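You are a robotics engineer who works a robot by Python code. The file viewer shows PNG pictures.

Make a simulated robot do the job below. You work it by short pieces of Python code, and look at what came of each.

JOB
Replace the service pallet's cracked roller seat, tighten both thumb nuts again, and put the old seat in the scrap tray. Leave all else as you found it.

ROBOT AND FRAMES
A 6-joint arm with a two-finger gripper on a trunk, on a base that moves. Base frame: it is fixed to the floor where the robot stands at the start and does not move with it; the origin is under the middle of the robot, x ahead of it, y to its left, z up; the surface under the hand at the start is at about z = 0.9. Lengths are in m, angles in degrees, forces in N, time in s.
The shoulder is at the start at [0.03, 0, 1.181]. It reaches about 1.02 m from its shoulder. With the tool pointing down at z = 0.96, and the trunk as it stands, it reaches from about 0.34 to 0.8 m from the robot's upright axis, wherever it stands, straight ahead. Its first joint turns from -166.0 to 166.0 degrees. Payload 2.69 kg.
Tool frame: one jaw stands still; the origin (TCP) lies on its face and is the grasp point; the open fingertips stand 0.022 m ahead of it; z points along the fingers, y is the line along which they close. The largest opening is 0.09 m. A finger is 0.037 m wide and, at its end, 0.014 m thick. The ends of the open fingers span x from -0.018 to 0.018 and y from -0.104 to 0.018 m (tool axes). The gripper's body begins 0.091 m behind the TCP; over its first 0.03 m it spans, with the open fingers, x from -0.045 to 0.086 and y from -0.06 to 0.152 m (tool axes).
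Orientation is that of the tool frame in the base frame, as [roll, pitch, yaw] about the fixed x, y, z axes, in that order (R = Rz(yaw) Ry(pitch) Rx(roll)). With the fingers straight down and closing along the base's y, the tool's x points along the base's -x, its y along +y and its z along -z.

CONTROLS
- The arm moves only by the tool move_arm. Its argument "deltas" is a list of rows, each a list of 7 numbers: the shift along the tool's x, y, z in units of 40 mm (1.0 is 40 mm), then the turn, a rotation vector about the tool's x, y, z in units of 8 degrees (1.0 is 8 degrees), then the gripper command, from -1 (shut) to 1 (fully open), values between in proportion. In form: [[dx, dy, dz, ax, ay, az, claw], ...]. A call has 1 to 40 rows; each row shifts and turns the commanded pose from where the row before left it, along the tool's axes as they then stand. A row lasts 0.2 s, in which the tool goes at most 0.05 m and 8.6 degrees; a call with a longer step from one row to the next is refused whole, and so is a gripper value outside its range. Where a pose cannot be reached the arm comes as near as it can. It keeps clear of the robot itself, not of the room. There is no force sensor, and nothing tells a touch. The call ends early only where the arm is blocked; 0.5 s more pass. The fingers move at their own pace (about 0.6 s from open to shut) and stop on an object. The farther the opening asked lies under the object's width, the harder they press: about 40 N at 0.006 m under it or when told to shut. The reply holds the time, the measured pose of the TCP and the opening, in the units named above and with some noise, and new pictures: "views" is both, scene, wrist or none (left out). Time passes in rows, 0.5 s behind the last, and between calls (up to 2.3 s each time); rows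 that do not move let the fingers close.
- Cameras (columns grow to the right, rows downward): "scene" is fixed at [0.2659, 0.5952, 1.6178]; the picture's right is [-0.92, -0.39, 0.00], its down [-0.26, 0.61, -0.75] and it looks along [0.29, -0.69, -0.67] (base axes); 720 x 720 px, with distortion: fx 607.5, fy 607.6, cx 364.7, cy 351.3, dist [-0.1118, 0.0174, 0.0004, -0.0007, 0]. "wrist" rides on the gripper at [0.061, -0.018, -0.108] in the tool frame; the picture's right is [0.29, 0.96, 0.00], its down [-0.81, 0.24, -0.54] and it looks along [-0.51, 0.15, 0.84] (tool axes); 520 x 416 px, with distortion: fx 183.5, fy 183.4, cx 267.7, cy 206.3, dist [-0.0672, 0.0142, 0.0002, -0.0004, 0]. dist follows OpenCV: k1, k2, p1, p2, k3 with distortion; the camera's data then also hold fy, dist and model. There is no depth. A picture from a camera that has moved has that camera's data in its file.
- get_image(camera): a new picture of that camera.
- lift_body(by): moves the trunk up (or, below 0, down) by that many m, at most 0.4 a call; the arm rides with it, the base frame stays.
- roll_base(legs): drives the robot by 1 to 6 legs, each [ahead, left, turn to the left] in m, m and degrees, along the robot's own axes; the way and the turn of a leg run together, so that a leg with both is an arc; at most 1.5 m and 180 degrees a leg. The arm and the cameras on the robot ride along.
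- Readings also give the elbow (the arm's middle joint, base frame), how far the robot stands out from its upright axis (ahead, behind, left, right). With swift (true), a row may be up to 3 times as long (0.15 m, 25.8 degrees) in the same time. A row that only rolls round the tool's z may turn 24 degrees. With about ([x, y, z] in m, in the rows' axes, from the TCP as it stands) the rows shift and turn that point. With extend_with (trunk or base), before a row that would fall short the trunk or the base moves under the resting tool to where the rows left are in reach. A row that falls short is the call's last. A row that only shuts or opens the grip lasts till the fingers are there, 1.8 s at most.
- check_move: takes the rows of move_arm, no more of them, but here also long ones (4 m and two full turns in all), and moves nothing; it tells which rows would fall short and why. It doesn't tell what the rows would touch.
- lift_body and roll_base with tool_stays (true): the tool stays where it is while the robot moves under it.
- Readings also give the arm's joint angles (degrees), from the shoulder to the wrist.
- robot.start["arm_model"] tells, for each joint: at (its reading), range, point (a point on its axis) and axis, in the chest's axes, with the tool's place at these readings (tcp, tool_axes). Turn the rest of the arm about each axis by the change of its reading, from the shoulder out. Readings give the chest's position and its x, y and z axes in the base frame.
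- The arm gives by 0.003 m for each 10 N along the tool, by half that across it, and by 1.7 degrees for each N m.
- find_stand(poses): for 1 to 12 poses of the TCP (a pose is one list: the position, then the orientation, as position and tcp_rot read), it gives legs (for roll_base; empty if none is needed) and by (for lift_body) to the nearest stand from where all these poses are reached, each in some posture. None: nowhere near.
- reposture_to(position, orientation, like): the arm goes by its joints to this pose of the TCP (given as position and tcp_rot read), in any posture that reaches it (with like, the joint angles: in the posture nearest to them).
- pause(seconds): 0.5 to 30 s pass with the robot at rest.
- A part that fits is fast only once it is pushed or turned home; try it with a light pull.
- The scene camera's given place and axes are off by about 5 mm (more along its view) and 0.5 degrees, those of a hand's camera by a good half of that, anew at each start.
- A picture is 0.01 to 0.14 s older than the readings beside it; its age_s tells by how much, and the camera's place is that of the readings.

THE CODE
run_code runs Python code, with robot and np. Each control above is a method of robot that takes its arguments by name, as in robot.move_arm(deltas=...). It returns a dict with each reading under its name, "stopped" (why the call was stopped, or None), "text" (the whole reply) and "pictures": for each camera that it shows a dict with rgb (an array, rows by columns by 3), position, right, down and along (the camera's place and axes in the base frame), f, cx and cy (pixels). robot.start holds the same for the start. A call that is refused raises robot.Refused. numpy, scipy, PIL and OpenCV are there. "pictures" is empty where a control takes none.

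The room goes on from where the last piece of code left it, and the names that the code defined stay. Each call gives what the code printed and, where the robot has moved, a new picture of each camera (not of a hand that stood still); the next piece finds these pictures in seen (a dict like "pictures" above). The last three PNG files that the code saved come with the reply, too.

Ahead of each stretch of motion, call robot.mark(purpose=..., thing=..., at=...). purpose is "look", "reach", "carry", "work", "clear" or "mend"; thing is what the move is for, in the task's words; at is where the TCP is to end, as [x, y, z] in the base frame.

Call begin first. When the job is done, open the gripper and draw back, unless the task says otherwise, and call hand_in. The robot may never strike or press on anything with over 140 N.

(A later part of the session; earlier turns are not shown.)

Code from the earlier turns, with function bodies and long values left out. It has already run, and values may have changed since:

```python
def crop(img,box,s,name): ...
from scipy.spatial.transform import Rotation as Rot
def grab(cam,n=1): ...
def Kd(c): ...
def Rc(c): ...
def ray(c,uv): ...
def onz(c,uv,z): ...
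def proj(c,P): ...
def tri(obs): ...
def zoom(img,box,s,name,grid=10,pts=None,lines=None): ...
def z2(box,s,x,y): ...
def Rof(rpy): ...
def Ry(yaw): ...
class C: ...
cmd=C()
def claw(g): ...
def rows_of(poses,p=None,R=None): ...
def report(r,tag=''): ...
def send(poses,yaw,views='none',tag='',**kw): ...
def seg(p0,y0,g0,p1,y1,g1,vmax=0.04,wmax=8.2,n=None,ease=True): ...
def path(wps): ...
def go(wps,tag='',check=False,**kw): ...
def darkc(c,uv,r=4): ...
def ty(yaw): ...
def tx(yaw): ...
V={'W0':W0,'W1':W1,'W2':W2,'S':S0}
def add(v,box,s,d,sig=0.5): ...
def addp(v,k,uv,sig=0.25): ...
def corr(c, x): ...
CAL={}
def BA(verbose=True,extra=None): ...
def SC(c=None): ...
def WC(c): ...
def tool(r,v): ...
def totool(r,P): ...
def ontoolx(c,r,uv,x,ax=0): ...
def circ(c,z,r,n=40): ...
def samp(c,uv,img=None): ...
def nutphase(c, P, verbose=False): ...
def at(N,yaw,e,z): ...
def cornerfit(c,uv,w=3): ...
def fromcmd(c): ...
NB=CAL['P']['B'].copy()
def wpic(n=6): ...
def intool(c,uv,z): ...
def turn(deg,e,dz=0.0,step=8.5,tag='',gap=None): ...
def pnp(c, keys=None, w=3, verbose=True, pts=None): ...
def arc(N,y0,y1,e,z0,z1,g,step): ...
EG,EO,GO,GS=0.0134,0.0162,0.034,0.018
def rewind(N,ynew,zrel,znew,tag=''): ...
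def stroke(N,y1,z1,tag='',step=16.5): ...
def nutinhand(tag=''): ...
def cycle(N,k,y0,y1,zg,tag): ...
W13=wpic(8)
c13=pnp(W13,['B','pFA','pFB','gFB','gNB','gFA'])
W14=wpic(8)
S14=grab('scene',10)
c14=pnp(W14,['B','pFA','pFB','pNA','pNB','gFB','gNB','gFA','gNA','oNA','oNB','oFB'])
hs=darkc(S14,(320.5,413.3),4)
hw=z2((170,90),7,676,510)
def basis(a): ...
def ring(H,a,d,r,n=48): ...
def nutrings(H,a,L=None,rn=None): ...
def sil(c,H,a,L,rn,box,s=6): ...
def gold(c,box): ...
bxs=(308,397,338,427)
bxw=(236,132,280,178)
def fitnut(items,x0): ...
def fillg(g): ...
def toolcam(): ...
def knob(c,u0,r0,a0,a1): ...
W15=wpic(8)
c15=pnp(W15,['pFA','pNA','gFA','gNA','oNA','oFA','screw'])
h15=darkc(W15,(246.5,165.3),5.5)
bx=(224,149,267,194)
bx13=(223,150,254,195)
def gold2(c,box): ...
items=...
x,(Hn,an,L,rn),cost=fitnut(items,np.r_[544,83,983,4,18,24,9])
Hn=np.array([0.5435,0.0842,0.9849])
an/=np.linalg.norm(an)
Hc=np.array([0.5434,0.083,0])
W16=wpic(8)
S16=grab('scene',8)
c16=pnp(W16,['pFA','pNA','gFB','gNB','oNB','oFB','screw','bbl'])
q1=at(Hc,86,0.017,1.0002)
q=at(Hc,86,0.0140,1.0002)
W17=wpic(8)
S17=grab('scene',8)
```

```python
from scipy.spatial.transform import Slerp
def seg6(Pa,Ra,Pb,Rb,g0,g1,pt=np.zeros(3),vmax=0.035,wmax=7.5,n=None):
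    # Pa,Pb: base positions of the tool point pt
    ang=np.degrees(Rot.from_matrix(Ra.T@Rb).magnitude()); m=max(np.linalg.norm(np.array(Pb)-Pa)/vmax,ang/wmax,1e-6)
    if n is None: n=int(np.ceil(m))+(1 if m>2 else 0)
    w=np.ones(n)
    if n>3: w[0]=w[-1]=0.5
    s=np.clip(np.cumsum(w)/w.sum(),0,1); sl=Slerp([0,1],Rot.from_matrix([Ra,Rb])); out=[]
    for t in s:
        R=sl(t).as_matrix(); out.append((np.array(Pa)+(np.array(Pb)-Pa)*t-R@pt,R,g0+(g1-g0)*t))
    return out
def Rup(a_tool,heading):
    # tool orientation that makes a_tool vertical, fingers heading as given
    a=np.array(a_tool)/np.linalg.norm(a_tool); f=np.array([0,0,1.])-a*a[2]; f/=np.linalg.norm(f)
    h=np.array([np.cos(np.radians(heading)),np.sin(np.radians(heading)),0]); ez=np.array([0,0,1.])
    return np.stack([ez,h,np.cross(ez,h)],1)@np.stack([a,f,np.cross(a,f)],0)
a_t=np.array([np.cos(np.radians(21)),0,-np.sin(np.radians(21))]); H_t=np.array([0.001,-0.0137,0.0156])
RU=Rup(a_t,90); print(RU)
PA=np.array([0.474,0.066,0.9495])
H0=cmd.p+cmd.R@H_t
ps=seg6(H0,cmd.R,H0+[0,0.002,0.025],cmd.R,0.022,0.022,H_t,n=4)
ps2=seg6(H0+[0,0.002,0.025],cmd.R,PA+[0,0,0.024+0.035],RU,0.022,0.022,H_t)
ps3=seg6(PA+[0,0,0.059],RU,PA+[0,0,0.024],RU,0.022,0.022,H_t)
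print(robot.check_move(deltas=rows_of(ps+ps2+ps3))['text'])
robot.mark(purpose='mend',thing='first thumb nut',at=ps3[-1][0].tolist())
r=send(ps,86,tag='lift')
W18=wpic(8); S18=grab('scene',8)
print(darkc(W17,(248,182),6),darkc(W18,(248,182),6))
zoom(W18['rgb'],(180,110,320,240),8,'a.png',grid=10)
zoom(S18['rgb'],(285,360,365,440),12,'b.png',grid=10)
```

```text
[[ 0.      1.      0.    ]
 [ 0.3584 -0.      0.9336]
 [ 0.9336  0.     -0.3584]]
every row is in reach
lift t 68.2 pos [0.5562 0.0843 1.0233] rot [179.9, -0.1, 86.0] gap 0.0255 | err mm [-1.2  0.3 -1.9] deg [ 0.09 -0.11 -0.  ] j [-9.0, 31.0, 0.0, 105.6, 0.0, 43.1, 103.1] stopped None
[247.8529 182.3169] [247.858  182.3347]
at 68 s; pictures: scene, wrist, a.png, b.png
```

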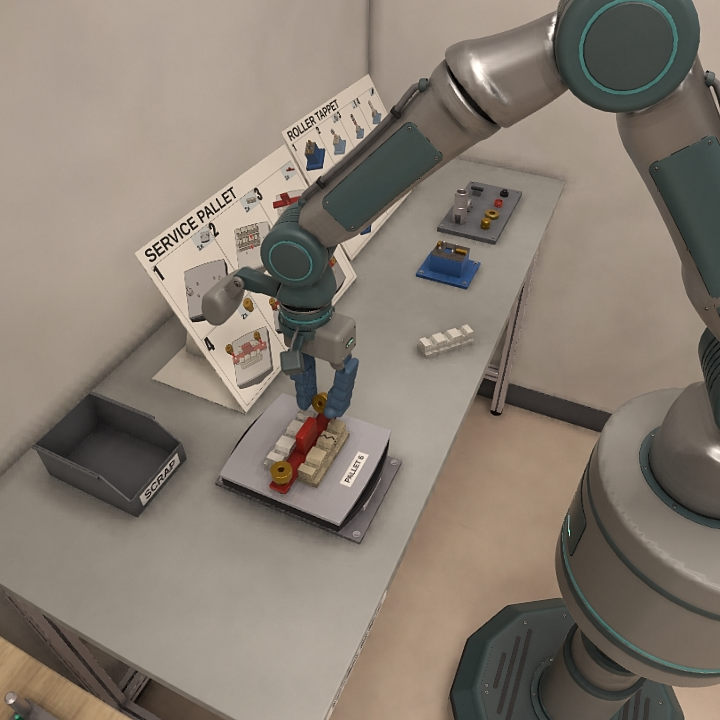

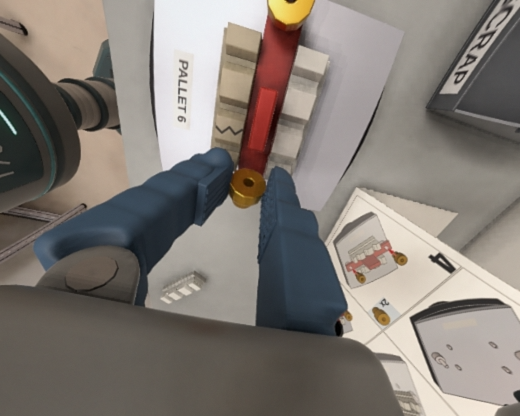

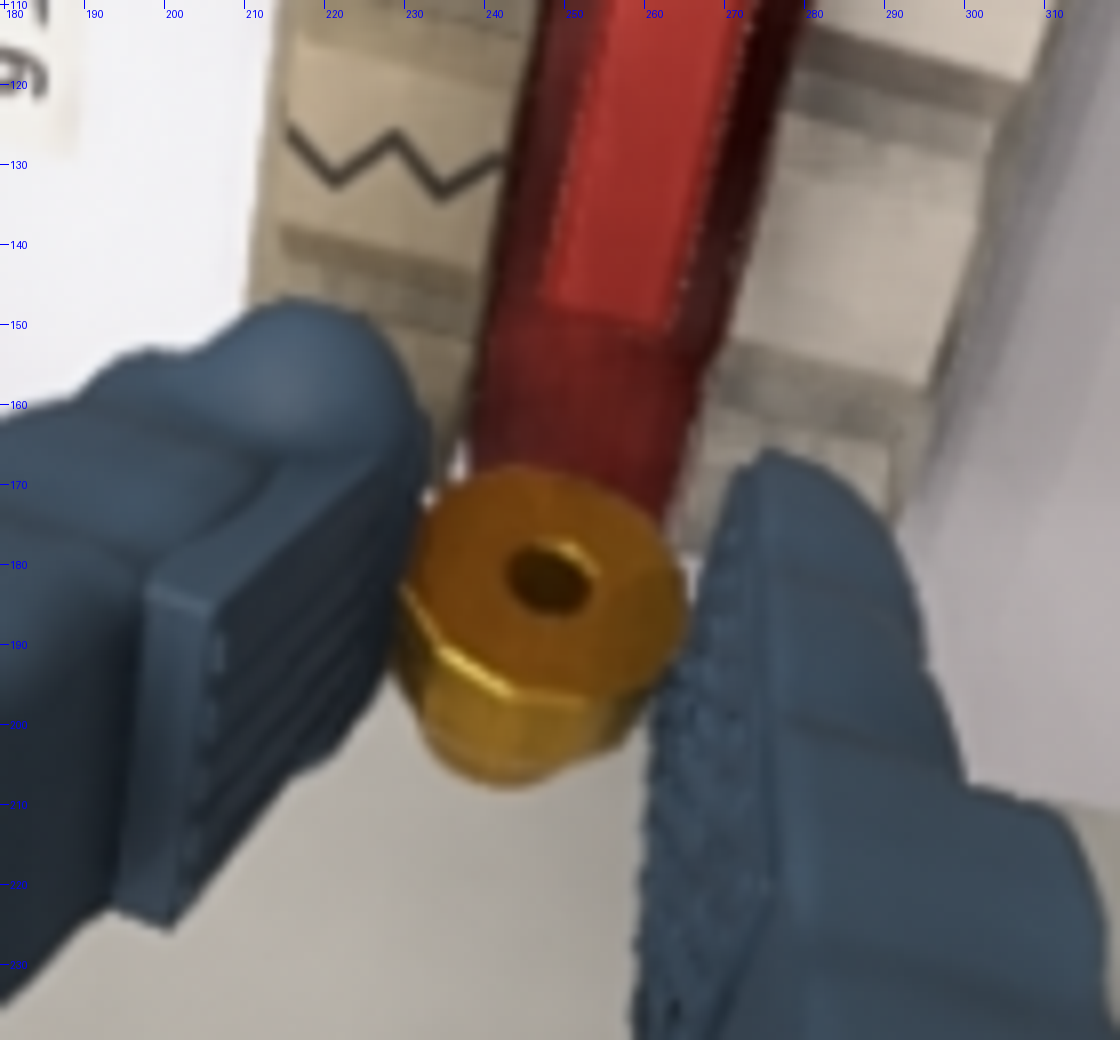

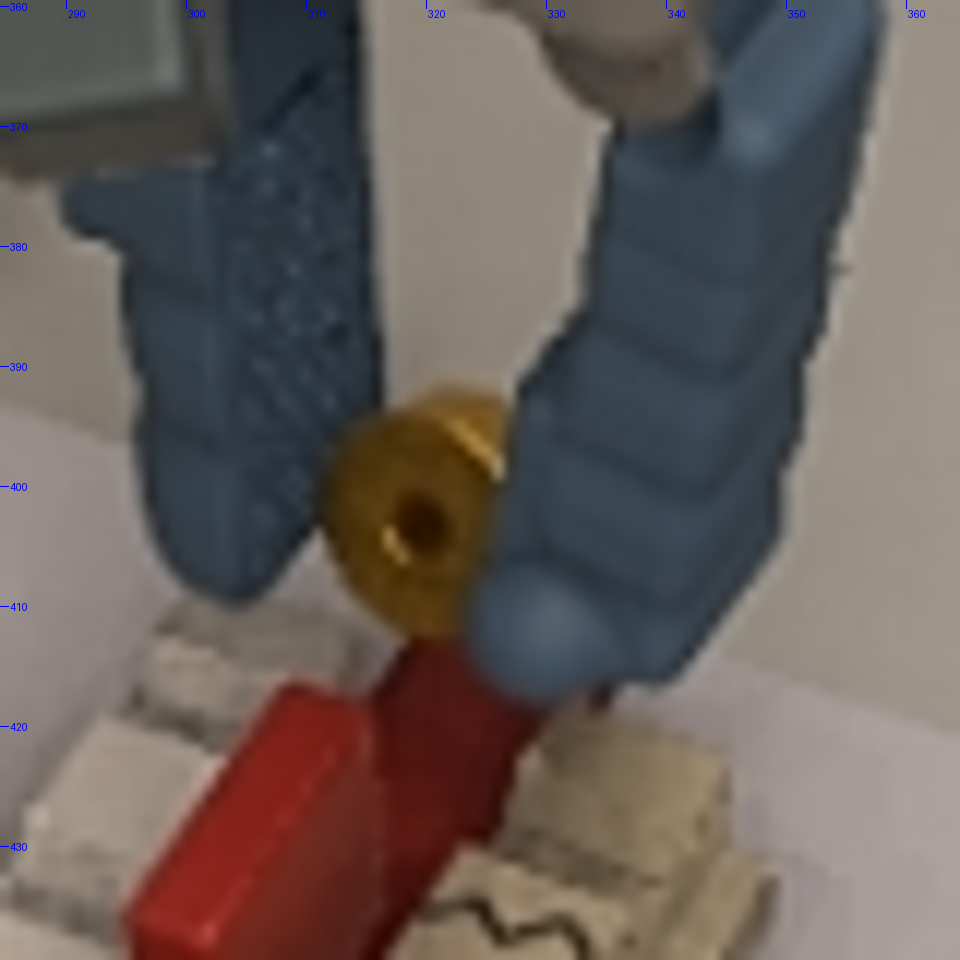

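```python
H1=cmd.p+cmd.R@H_t
ps2=seg6(H1,cmd.R,PA+[0,0,0.024+0.030],RU,0.022,0.022,H_t)+seg6(PA+[0,0,0.054],RU,PA+[0,0,0.024+0.012],RU,0.022,0.022,H_t,n=3)
ps2+=[ps2[-1]]
r=send(ps2,90,tag='upright')
W19=wpic(8); S19=grab('scene',8)
print(darkc(W19,(248,182),6))
Hh=cmd.p+cmd.R@H_t
zoom(W19['rgb'],(180,110,320,240),8,'a.png',grid=10,lines=[proj(W19,q) for q in nutrings(Hh,cmd.R@a_t,0.024,0.009)])
zoom(S19['rgb'],(335,375,415,455),12,'b.png',grid=10,lines=[proj(SC(),q) for q in nutrings(Hh,cmd.R@a_t,0.024,0.009)])
```

```text
upright t 72.2 pos [0.4865 0.0505 0.9894] rot [-179.9, -68.9, 89.6] gap 0.0255 | err mm [-1.2 -0.6 -0.8] deg [-0.1   0.04 -0.31] j [20.6, 48.4, 0.0, 113.4, 64.3, 76.0, 17.4] stopped None
[247.8051 181.9512]
at 72 s; pictures: scene, wrist, a.png, b.png
```

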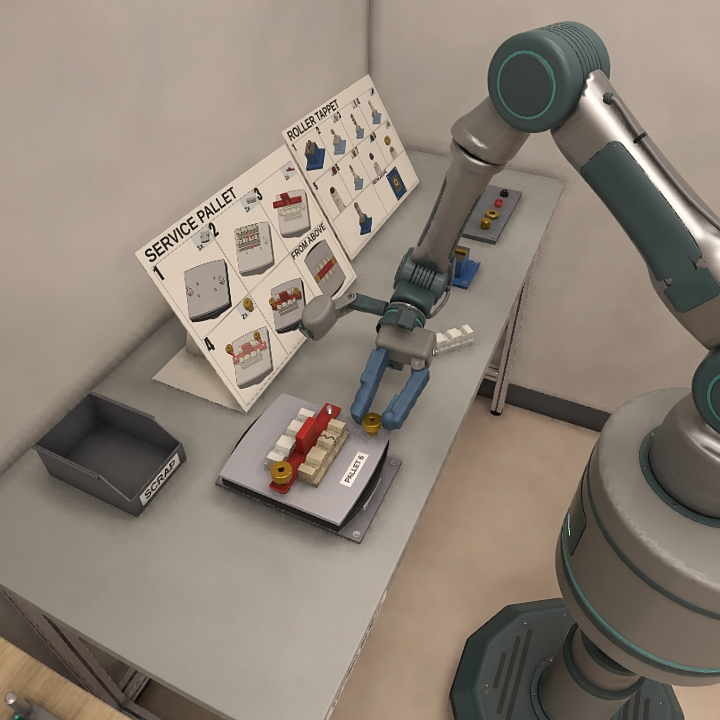

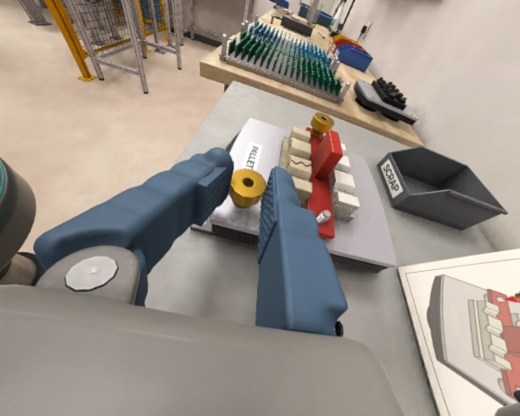

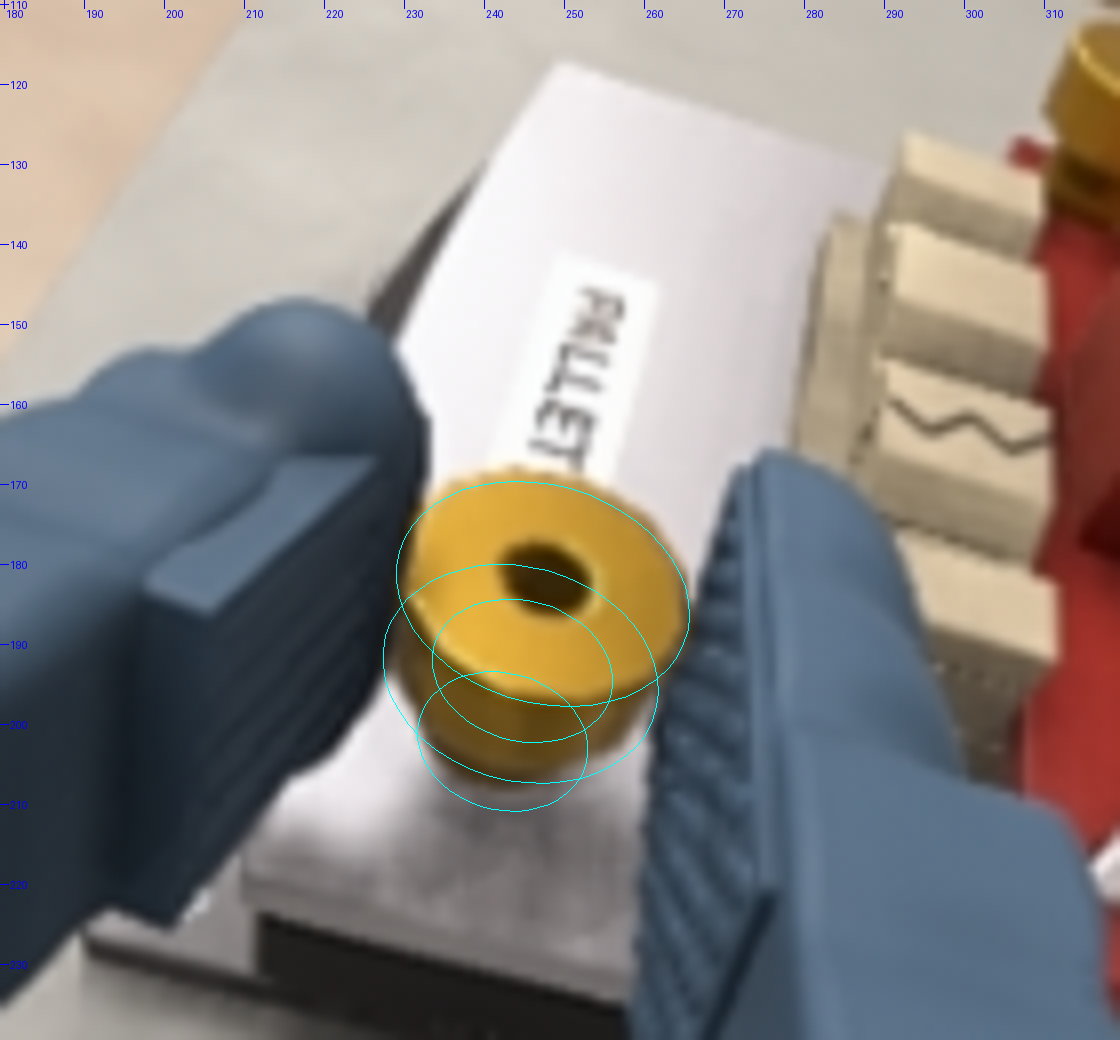

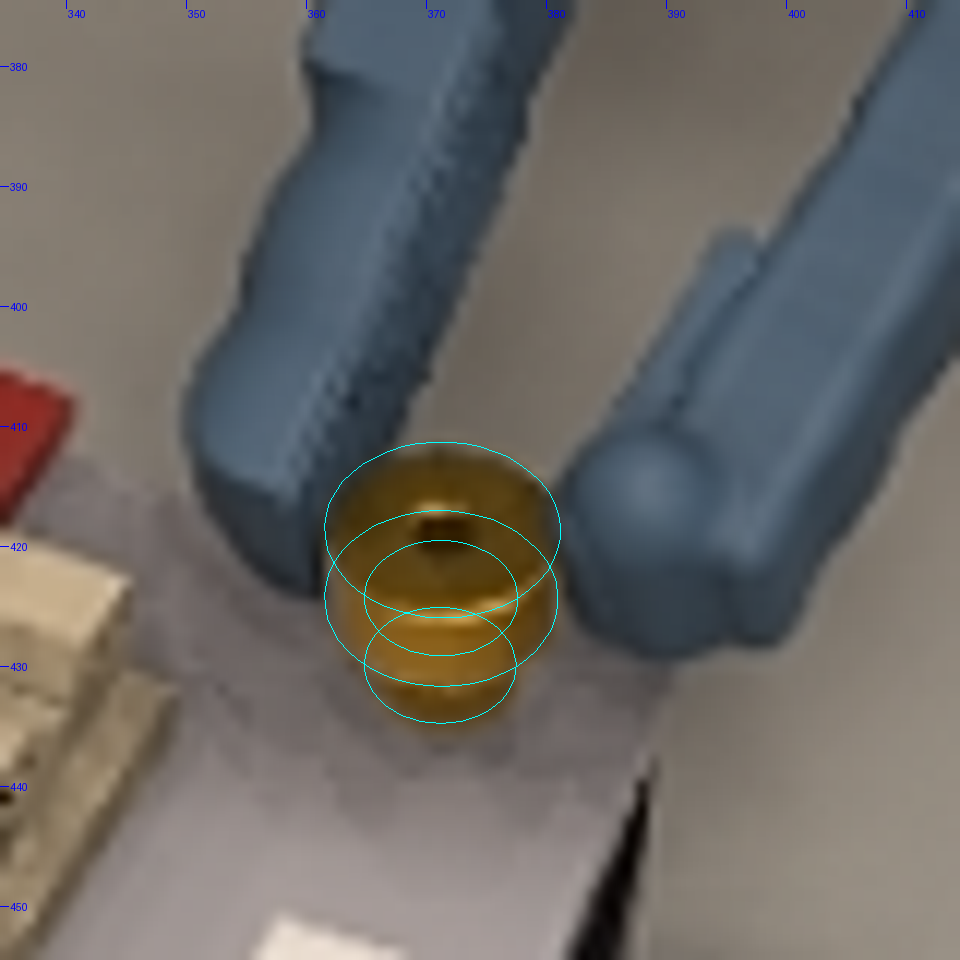

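```python
pk={k:CAL['P'][k] for k in ['pFA','pFB','pNB','gFA','gFB','gNA','gNB','oNB','oFB','oFA','B','bbl','pNA']}
zoom(W19['rgb'],(235,100,415,280),7,'a.png',grid=10,pts=proj(W19,np.array(list(pk.values()))))
for k,p in pk.items():
    u=proj(W19,p)[0]; print(k,u,cornerfit(W19,u,3))
zoom(S19['rgb'],(305,390,355,435),18,'b.png',grid=5)
```

```text
pFA [395.9008 269.5776] [397.4718 267.7147]
pFB [363.3564 160.5899] [363.3564 160.5899]
pNB [249.7276 120.534 ] [249.7276 120.534 ]
gFA [359.4022 210.5305] [359.4022 210.5305]
gFB [344.8288 147.9829] [344.8288 147.9828]
gNA [337.9137 204.8741] [337.9137 204.8741]
gNB [329.6185 142.074 ] [329.6186 142.074 ]
oNB [293.2124 129.8305] [292.2169 130.1005]
oFB [309.6789 135.7501] [310.1701 136.4271]
oFA [311.1056 196.8914] [311.1056 196.8914]
B [324.092  121.7139] [324.092  121.7139]
bbl [396.9142 270.8028] [396.9142 270.8028]
pNA [209.3238 222.9437] [211.4654 223.546 ]
at 72 s; pictures: a.png, b.png
```

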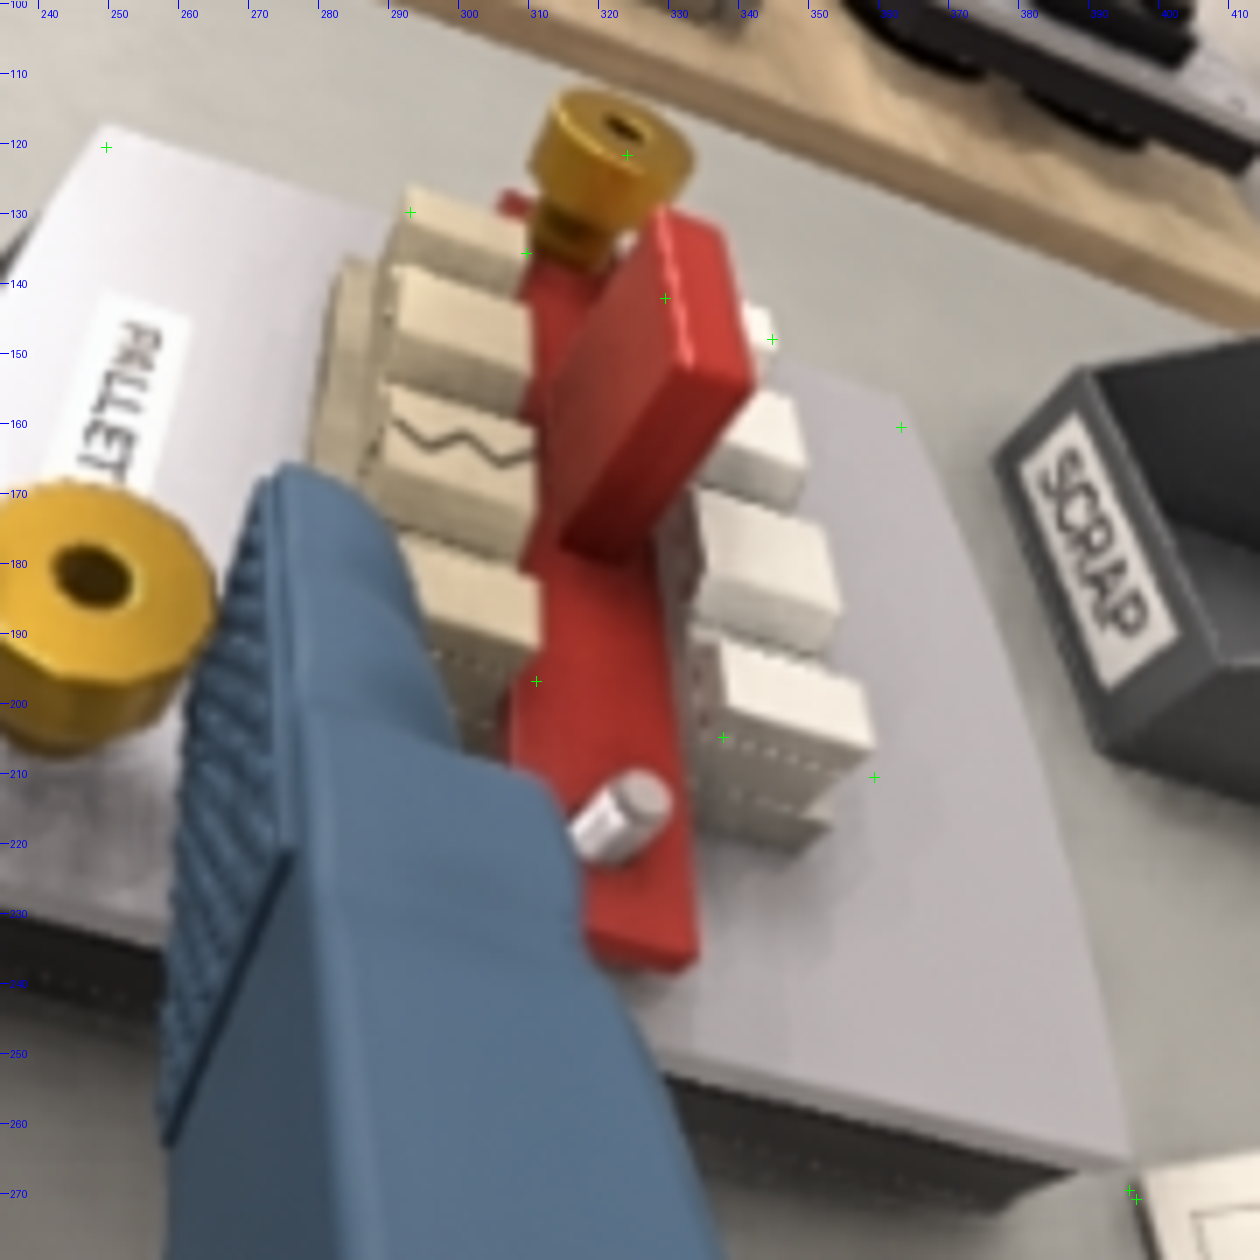

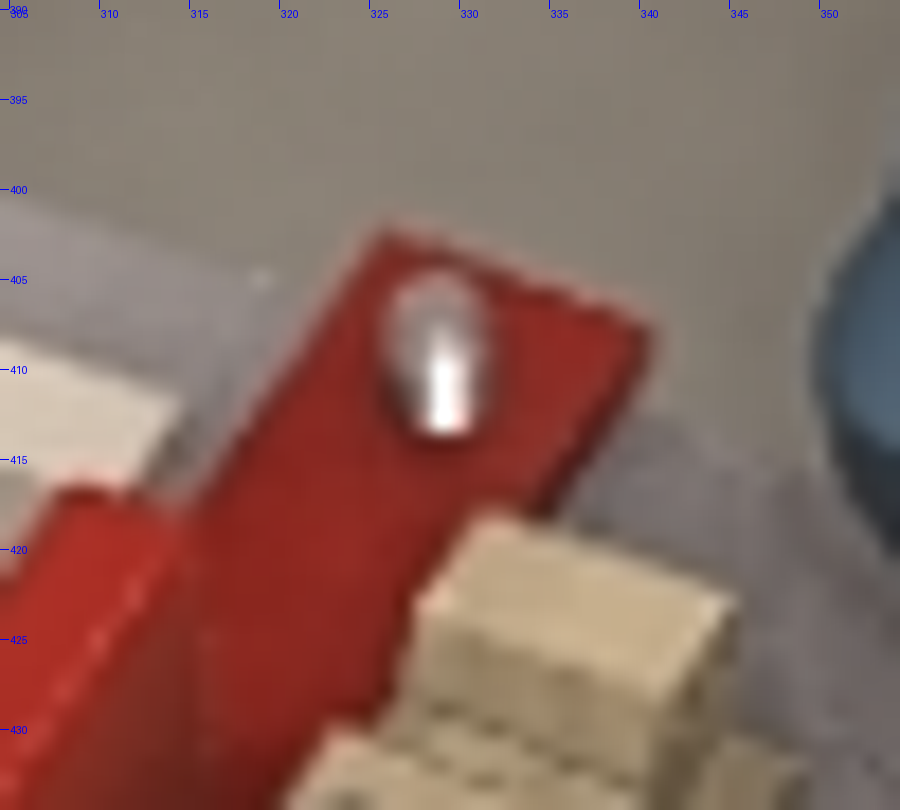

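```python
def raw(c):
    d=dict(c); return fromcmd(d)
V['W19']=raw(W19)
add('W19',(235,100),7,dict(pNB=(105,122),oNB=(408,186),B=(623,128),pFB=(901,397),gFB=(772,316),gNA=(725,707),gFA=(875,748),oFA=(541,652),pFA=(1133,1163)),0.6)
add('W19',(180,110),8,dict(pNA=(243,880)),0.8)
V['W14']=raw(W14)
for k in ['pFB','pNA','pNB','gFB','gNB','gNA','oNA','oFB']:
    u=proj(c14,CAL['P'][k])[0]; v=cornerfit(W14,u)
    if 0.001<np.linalg.norm(v-u)<1: addp('W14',k,v,0.6)
addp('W14','B',darkc(W14,proj(c14,NB)[0],6))
CAL0=dict(CAL)
BA()
```

```text
cost 23.077217834847005 220
wrist [ 2.51    2.3039 -2.3492] [ 0.1181 -0.0584 -0.178 ] sd [0.4187 0.4991 0.7287]
scene [ 1.804   0.108  -2.5332] [0.2406 0.3644 0.0187]
A [0.5425 0.0608 0.9931] [0.3 0.3 0.7] [('W0', 0.1), ('W1', 0.1), ('W2', 0.1), ('S', 0.1), ('W3', 0.1)]
B [0.5459 0.1963 0.9931] [0.4 0.6 0.7] [('W0', 0.0), ('W1', 0.1), ('W2', 0.1), ('S', 0.1), ('W3', 0.1), ('W19', 0.8), ('W14', 0.2)]
bbl [0.6898 0.0639 0.906 ] [0.8 0.5 1.4] [('W1', 0.5), ('W2', 0.2), ('S', 0.1), ('W0', 0.2), ('W3', 0.1)]
bbr [ 0.6789 -0.3558  0.9059] [1.7 1.7 2.5] [('W1', 0.7), ('W0', 0.7), ('S', 0.3)]
gFA [0.5778 0.078  0.9799] [0.4 0.4 0.8] [('W1', 0.3), ('W2', 0.3), ('S', 0.1), ('W3', 0.4), ('W19', 0.1)]
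gFB [0.5802 0.1771 0.9795] [0.5 0.6 0.8] [('W1', 0.4), ('W2', 0.2), ('S', 0.2), ('W3', 0.2), ('W19', 0.1)]
gNA [0.5558 0.0782 0.9794] [0.4 0.4 0.7] [('W1', 0.4), ('W2', 0.3), ('S', 0.3), ('W3', 0.1), ('W19', 0.1)]
gNB [0.5586 0.1774 0.9801] [0.5 0.8 1.1] [('W1', 0.2), ('W2', 0.2), ('W3', 0.1)]
n1 [ 0.4225 -0.2685  0.9261] [0.8 0.9 1.8] [('W0', 0.1), ('S', 0.2)]
n2 [ 0.4062 -0.2538  0.9254] [0.8 0.9 1.7] [('W0', 0.1), ('S', 0.1)]
n3 [ 0.4735 -0.1801  0.9261] [0.8 0.9 1.4] [('W0', 0.2), ('S', 0.2)]
n4 [ 0.4898 -0.1942  0.9251] [0.8 0.9 1.5] [('W0', 0.1), ('S', 0.2)]
oFA [0.5299 0.0791 0.979 ] [0.5 0.5 0.8] [('W1', 0.3), ('S', 0.1), ('W0', 0.8), ('W19', 0.3)]
oFB [0.5324 0.1783 0.9791] [0.5 0.7 0.9] [('W1', 0.3), ('W2', 0.2), ('S', 0.2)]
oNA [0.5083 0.0797 0.9791] [0.5 0.6 0.9] [('W1', 0.3), ('S', 0.1), ('W0', 0.3)]
oNB [0.5108 0.1788 0.9793] [0.5 0.6 0.8] [('W1', 0.5), ('W2', 0.4), ('S', 0.2), ('W3', 0.1), ('W19', 0.5)]
pFA [0.6322 0.0409 0.9534] [0.5 0.4 0.9] [('W1', 0.5), ('W2', 0.3), ('S', 0.1), ('W0', 0.3), ('W3', 0.2), ('W19', 0.3)]
pFB [0.637  0.2115 0.9526] [0.8 0.8 1. ] [('W1', 0.2), ('S', 0.2), ('W0', 0.6), ('W19', 1.2)]
pNA [0.4519 0.0457 0.9525] [0.5 0.5 0.8] [('W1', 0.6), ('W2', 0.4), ('S', 0.1), ('W0', 0.1), ('W3', 0.4), ('W19', 0.9), ('W14', 0.1)]
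pNB [0.4561 0.2162 0.9529] [0.6 0.8 0.8] [('W2', 0.2), ('S', 0.2), ('W3', 0.5), ('W19', 0.5), ('W14', 0.1)]
screw [0.4375 0.0654 0.9093] [0.6 0.8 1.1] [('W1', 0.4), ('S', 0.3), ('W0', 0.1)]
at 72 s; pictures: none, as the robot has not moved
```

```python
NA=CAL['P']['A'].copy(); NB=CAL['P']['B'].copy()
c19=CAL['cams']['W19']
print('bar corner',tri([(c19,z2((235,100),7,700,957)),(SC(),z2((305,390),18,385,226))]))
print('stud top',tri([(c19,z2((235,100),7,645,794)),(SC(),z2((305,390),18,437,305))]))
print('tab',tri([(c19,z2((235,100),7,753,377)),(SC(),z2((255,385),9,482,287))]), tri([(c19,z2((235,100),7,722,228)),(SC(),z2((255,385),9,362,462))]))
Hh,e=tri([(c19,darkc(W19,(248,182),7)),(SC(),(371.4,419.3))]); print(Hh,e,cmd.R.T@(Hh-cmd.p))
H_t=cmd.R.T@(Hh-cmd.p)
def a_of(el): return np.array([np.cos(np.radians(el)),0,-np.sin(np.radians(el))])
for el,nm in ((21,'a.png'),(26,'b.png')):
    zoom(W19['rgb'],(220,160,275,220),14,nm,grid=10,lines=[proj(c19,q) for q in nutrings(Hh,cmd.R@a_of(el),0.024,0.009)])
zoom(S19['rgb'],(352,400,392,445),18,'c.png',grid=10,lines=[proj(SC(),q) for q in nutrings(Hh,cmd.R@a_of(25),0.024,0.009)])
```

```text
bar corner (array([0.554 , 0.0464, 0.9698]), [array([0.07, 0.01]), array([0.03, 0.03])])
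stud top (array([0.5424, 0.0606, 0.9793]), [array([-0.16, -0.01]), array([-0.07, -0.06])])
tab (array([0.5486, 0.1105, 1.0054]), [array([ 0.39, -0.02]), array([0.17, 0.17])]) (array([0.5498, 0.1478, 1.0048]), [array([-0.02,  0.  ]), array([-0.01, -0.01])])
[0.4742 0.0648 0.9855] [array([0.04, 0.  ]), array([0.02, 0.01])] [ 0.0006 -0.0135  0.0145]
at 72 s; pictures: a.png, b.png, c.png
```

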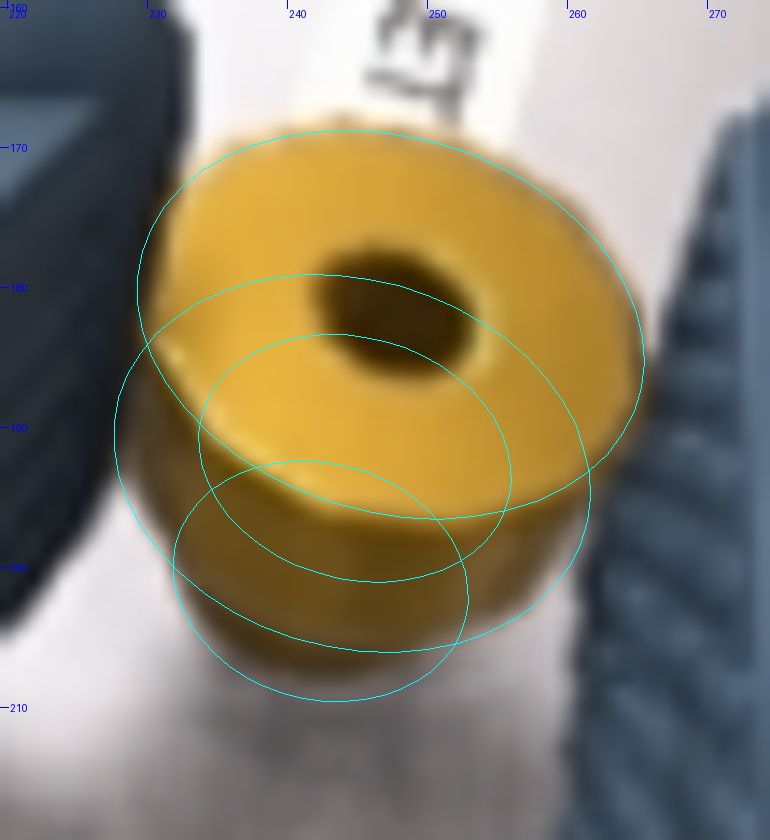

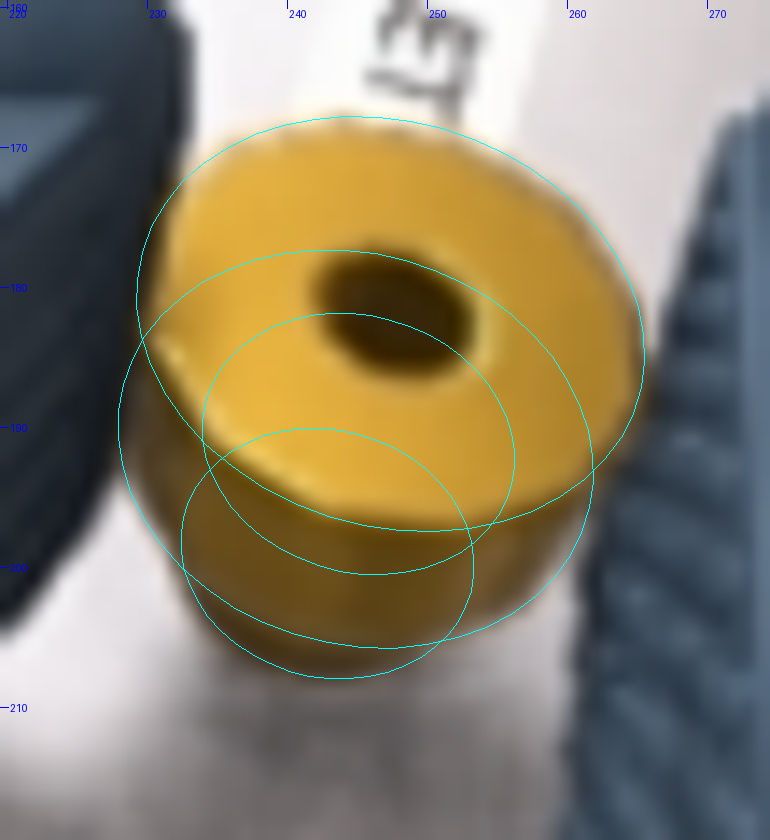

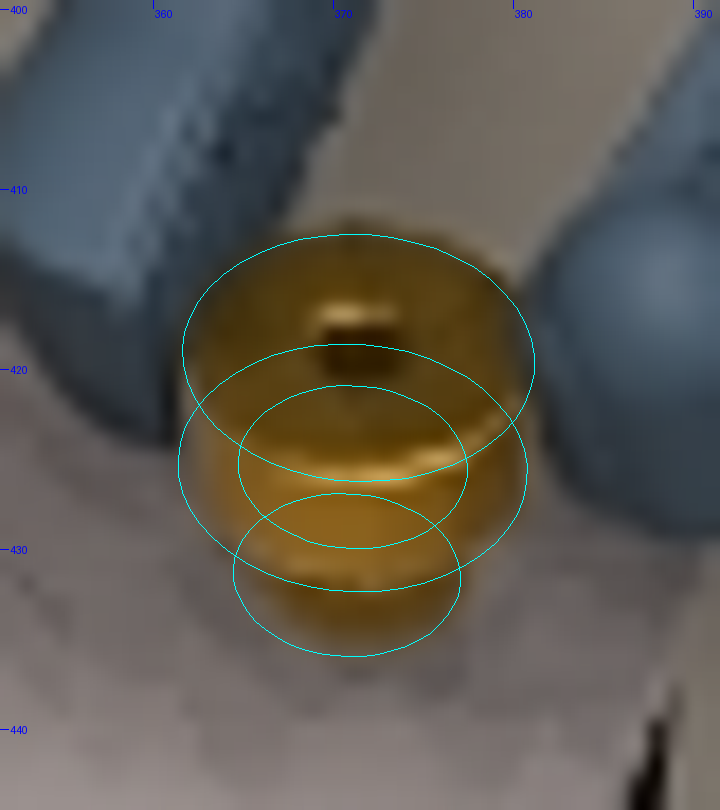

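```python
RU=Rup(a_of(24),90); PA=np.array([0.474,0.066,0.9528])
H1=cmd.p+cmd.R@H_t
ps=seg6(H1,cmd.R,PA+[0,0,0.027],RU,0.022,0.022,H_t,n=2)+seg6(PA+[0,0,0.027],RU,PA+[0,0,0.0235],RU,0.022,0.022,H_t,n=2)
ps+=[ps[-1]]
r=send(ps,90,tag='stand')
W20=wpic(6); print(darkc(W20,(248,182),7),darkc(W19,(248,182),7))
S20=grab('scene',6)
zoom(W20['rgb'],(180,110,320,240),7,'a.png',grid=10)
zoom(S20['rgb'],(335,385,415,455),12,'b.png',grid=10,lines=[proj(SC(),q) for q in nutrings(PA+[0,0,0.0237],[0,0,1],0.0237,0.009)])
```

```text
stand t 73.2 pos [0.4873 0.051  0.9815] rot [-179.4, -66.0, 89.3] gap 0.0255 | err mm [-0.2 -1.5 -0.1] deg [ 0.    0.24 -0.15] j [19.9, 48.0, 0.0, 113.7, 64.0, 73.2, 18.0] stopped None
[247.7423 181.963 ] [247.7828 181.9464]
at 73 s; pictures: scene, wrist, a.png, b.png
```

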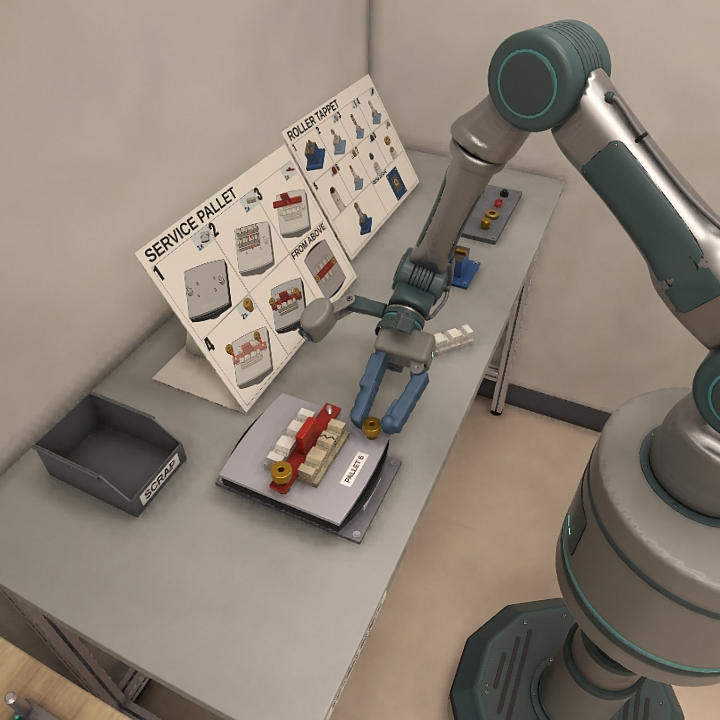

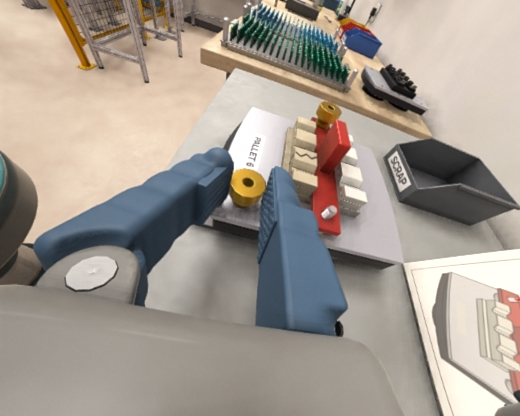

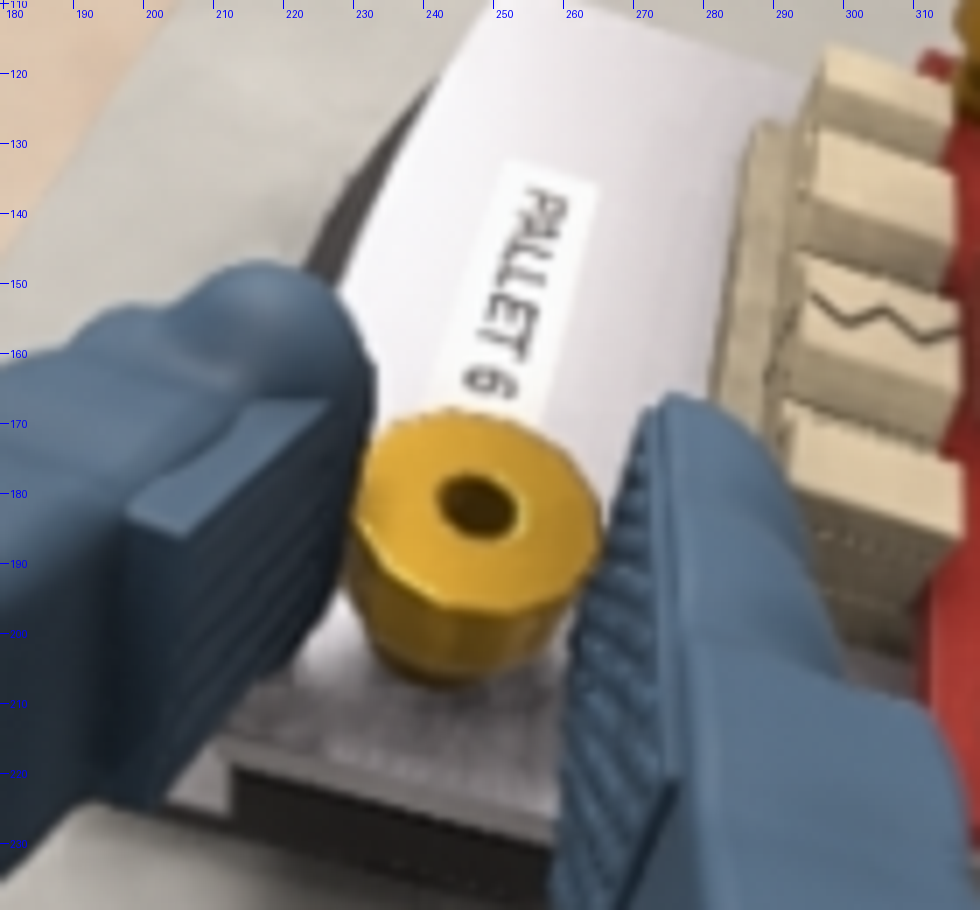

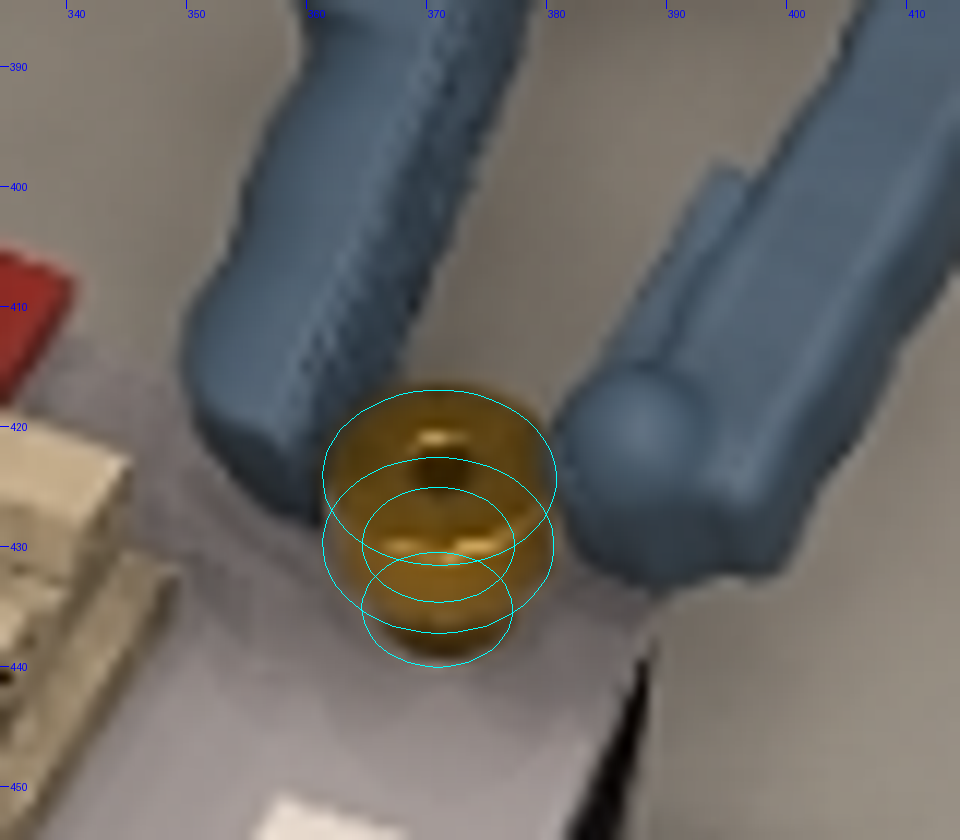

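```python
robot.mark(purpose='clear',thing='first thumb nut',at=(cmd.p+[0.003,0,0]).tolist())
q=cmd.p+[0,0,-0.0005]; R=cmd.R
r=send([(q,R,0.0255),(q,R,0.029),(q,R,0.033),(q,R,0.038),(q+[0.003,0,0],R,0.042),(q+[0.003,0,0],R,0.042)],90,tag='release')
W21=wpic(6); S21=grab('scene',6)
zoom(W21['rgb'],(180,110,320,240),7,'a.png',grid=10)
zoom(S21['rgb'],(335,385,415,455),12,'b.png',grid=10,lines=[proj(SC(),q) for q in nutrings(PA+[0,0,0.0237],[0,0,1],0.0237,0.009)])
```

```text
release t 74.6 pos [0.4905 0.0525 0.9787] rot [-179.8, -66.1, 89.7] gap 0.0416 | err mm [-0.  -0.  -2.4] deg [ 0.1   0.08 -0.12] j [19.9, 48.4, 0.0, 113.2, 64.1, 73.3, 17.9] stopped None
at 75 s; pictures: scene, wrist, a.png, b.png
```

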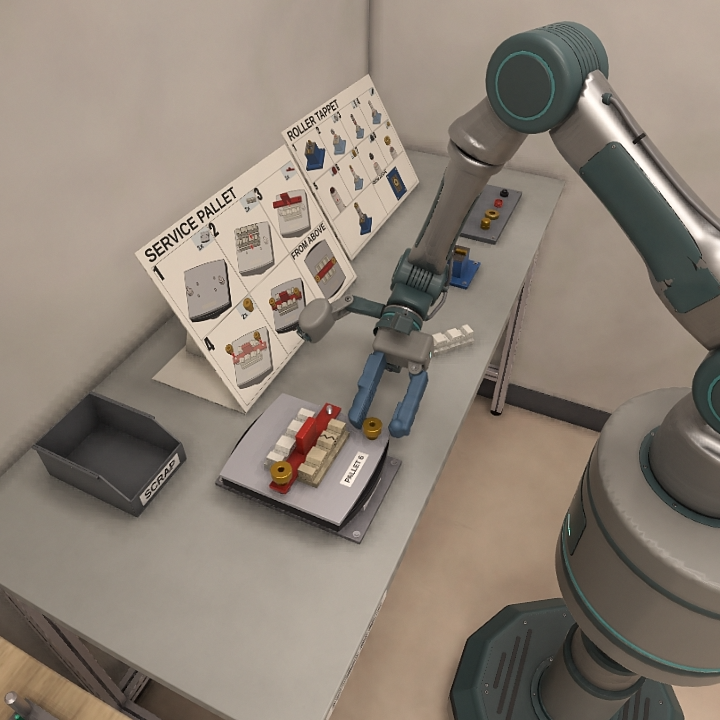

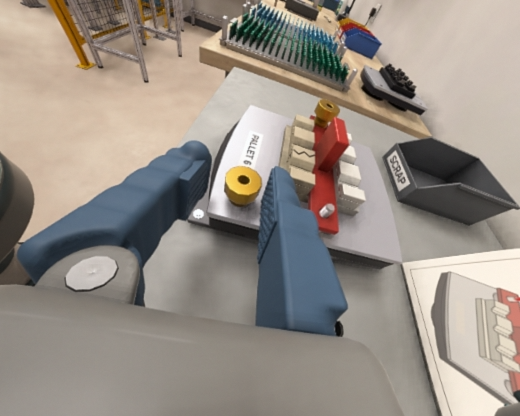

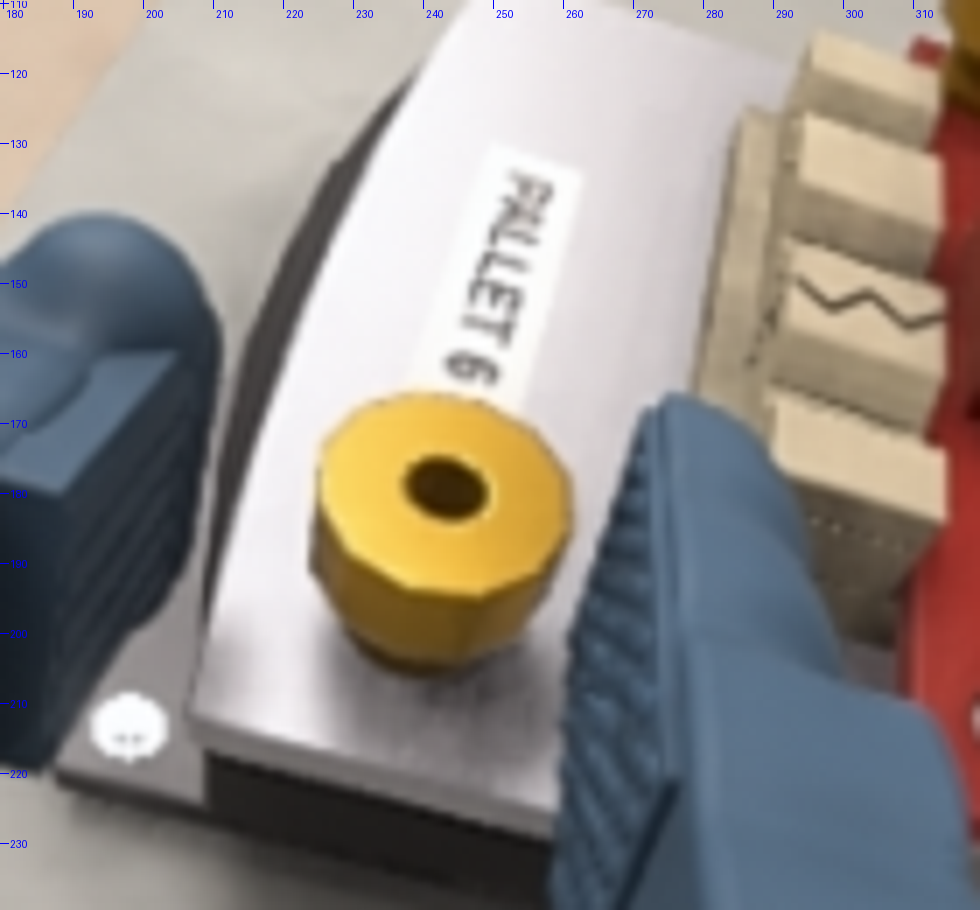

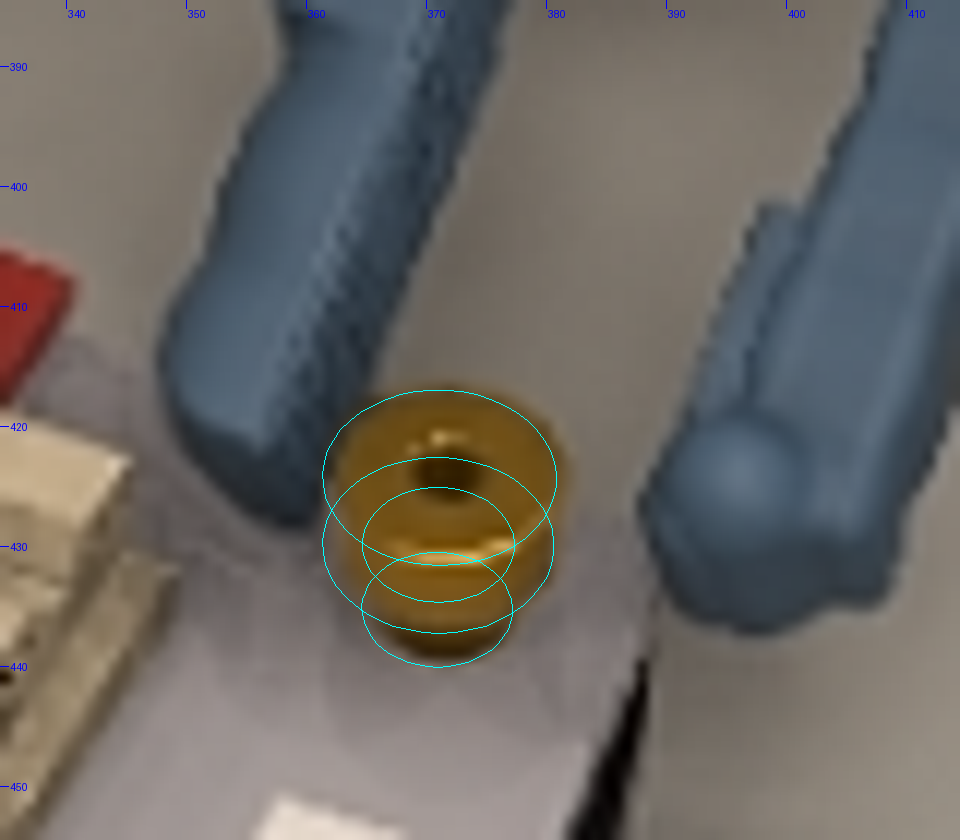

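```python
PA_hole=tri([(W21,darkc(W21,(243,179),7)),(SC(),darkc(S21,(371.8,424),4))]); print(PA_hole)
robot.mark(purpose='reach',thing='second thumb nut',at=at(NB,49.2,EG,1.002).tolist())
p1=cmd.p+[0,-0.004,0.045]; p2=at(NB,49.2,0.0172,1.05); p3=at(NB,49.2,0.0166,1.028)
ps=seg6(cmd.p,cmd.R,p1,cmd.R,0.042,0.042,n=3)+seg6(p1,cmd.R,p2,Ry(49.2),0.042,0.036,wmax=8.2)+seg6(p2,Ry(49.2),p3,Ry(49.2),0.036,0.034,n=2)
ps+=[ps[-1]]
print(robot.check_move(deltas=rows_of(ps))['text'])
r=send(ps,49.2,tag='toB')
W22=wpic(6); u=darkc(W22,proj(W22,NB)[0],8); print(u,proj(W22,NB),onz(W22,u,NB[2]),NB,nutphase(W22,onz(W22,u,NB[2])))
zoom(W22['rgb'],(180,110,320,240),7,'a.png',grid=10,pts=proj(W22,NB))
```

```text
(array([0.4728, 0.0662, 0.9774]), [array([-0.03, -0.  ]), array([-0.01, -0.  ])])
every row is in reach
toB t 79.2 pos [0.557  0.1859 1.0265] rot [180.0, -0.1, 49.3] gap 0.0339 | err mm [-1.4  0.5 -1.5] deg [ 0.08 -0.07  0.1 ] j [-19.4, 33.5, 0.0, 100.2, 0.0, 46.0, 150.1] stopped None
[247.7979 171.5177] [[246.8879 171.8586]] [0.5467 0.1963 0.9931] [0.5459 0.1963 0.9931] {'r': np.float64(13.27), 'dc': array([-0.02, -0.2 ]), 'amp': np.float64(0.152), 'vertex': np.float64(4.4)}
at 79 s; pictures: scene, wrist, a.png
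```

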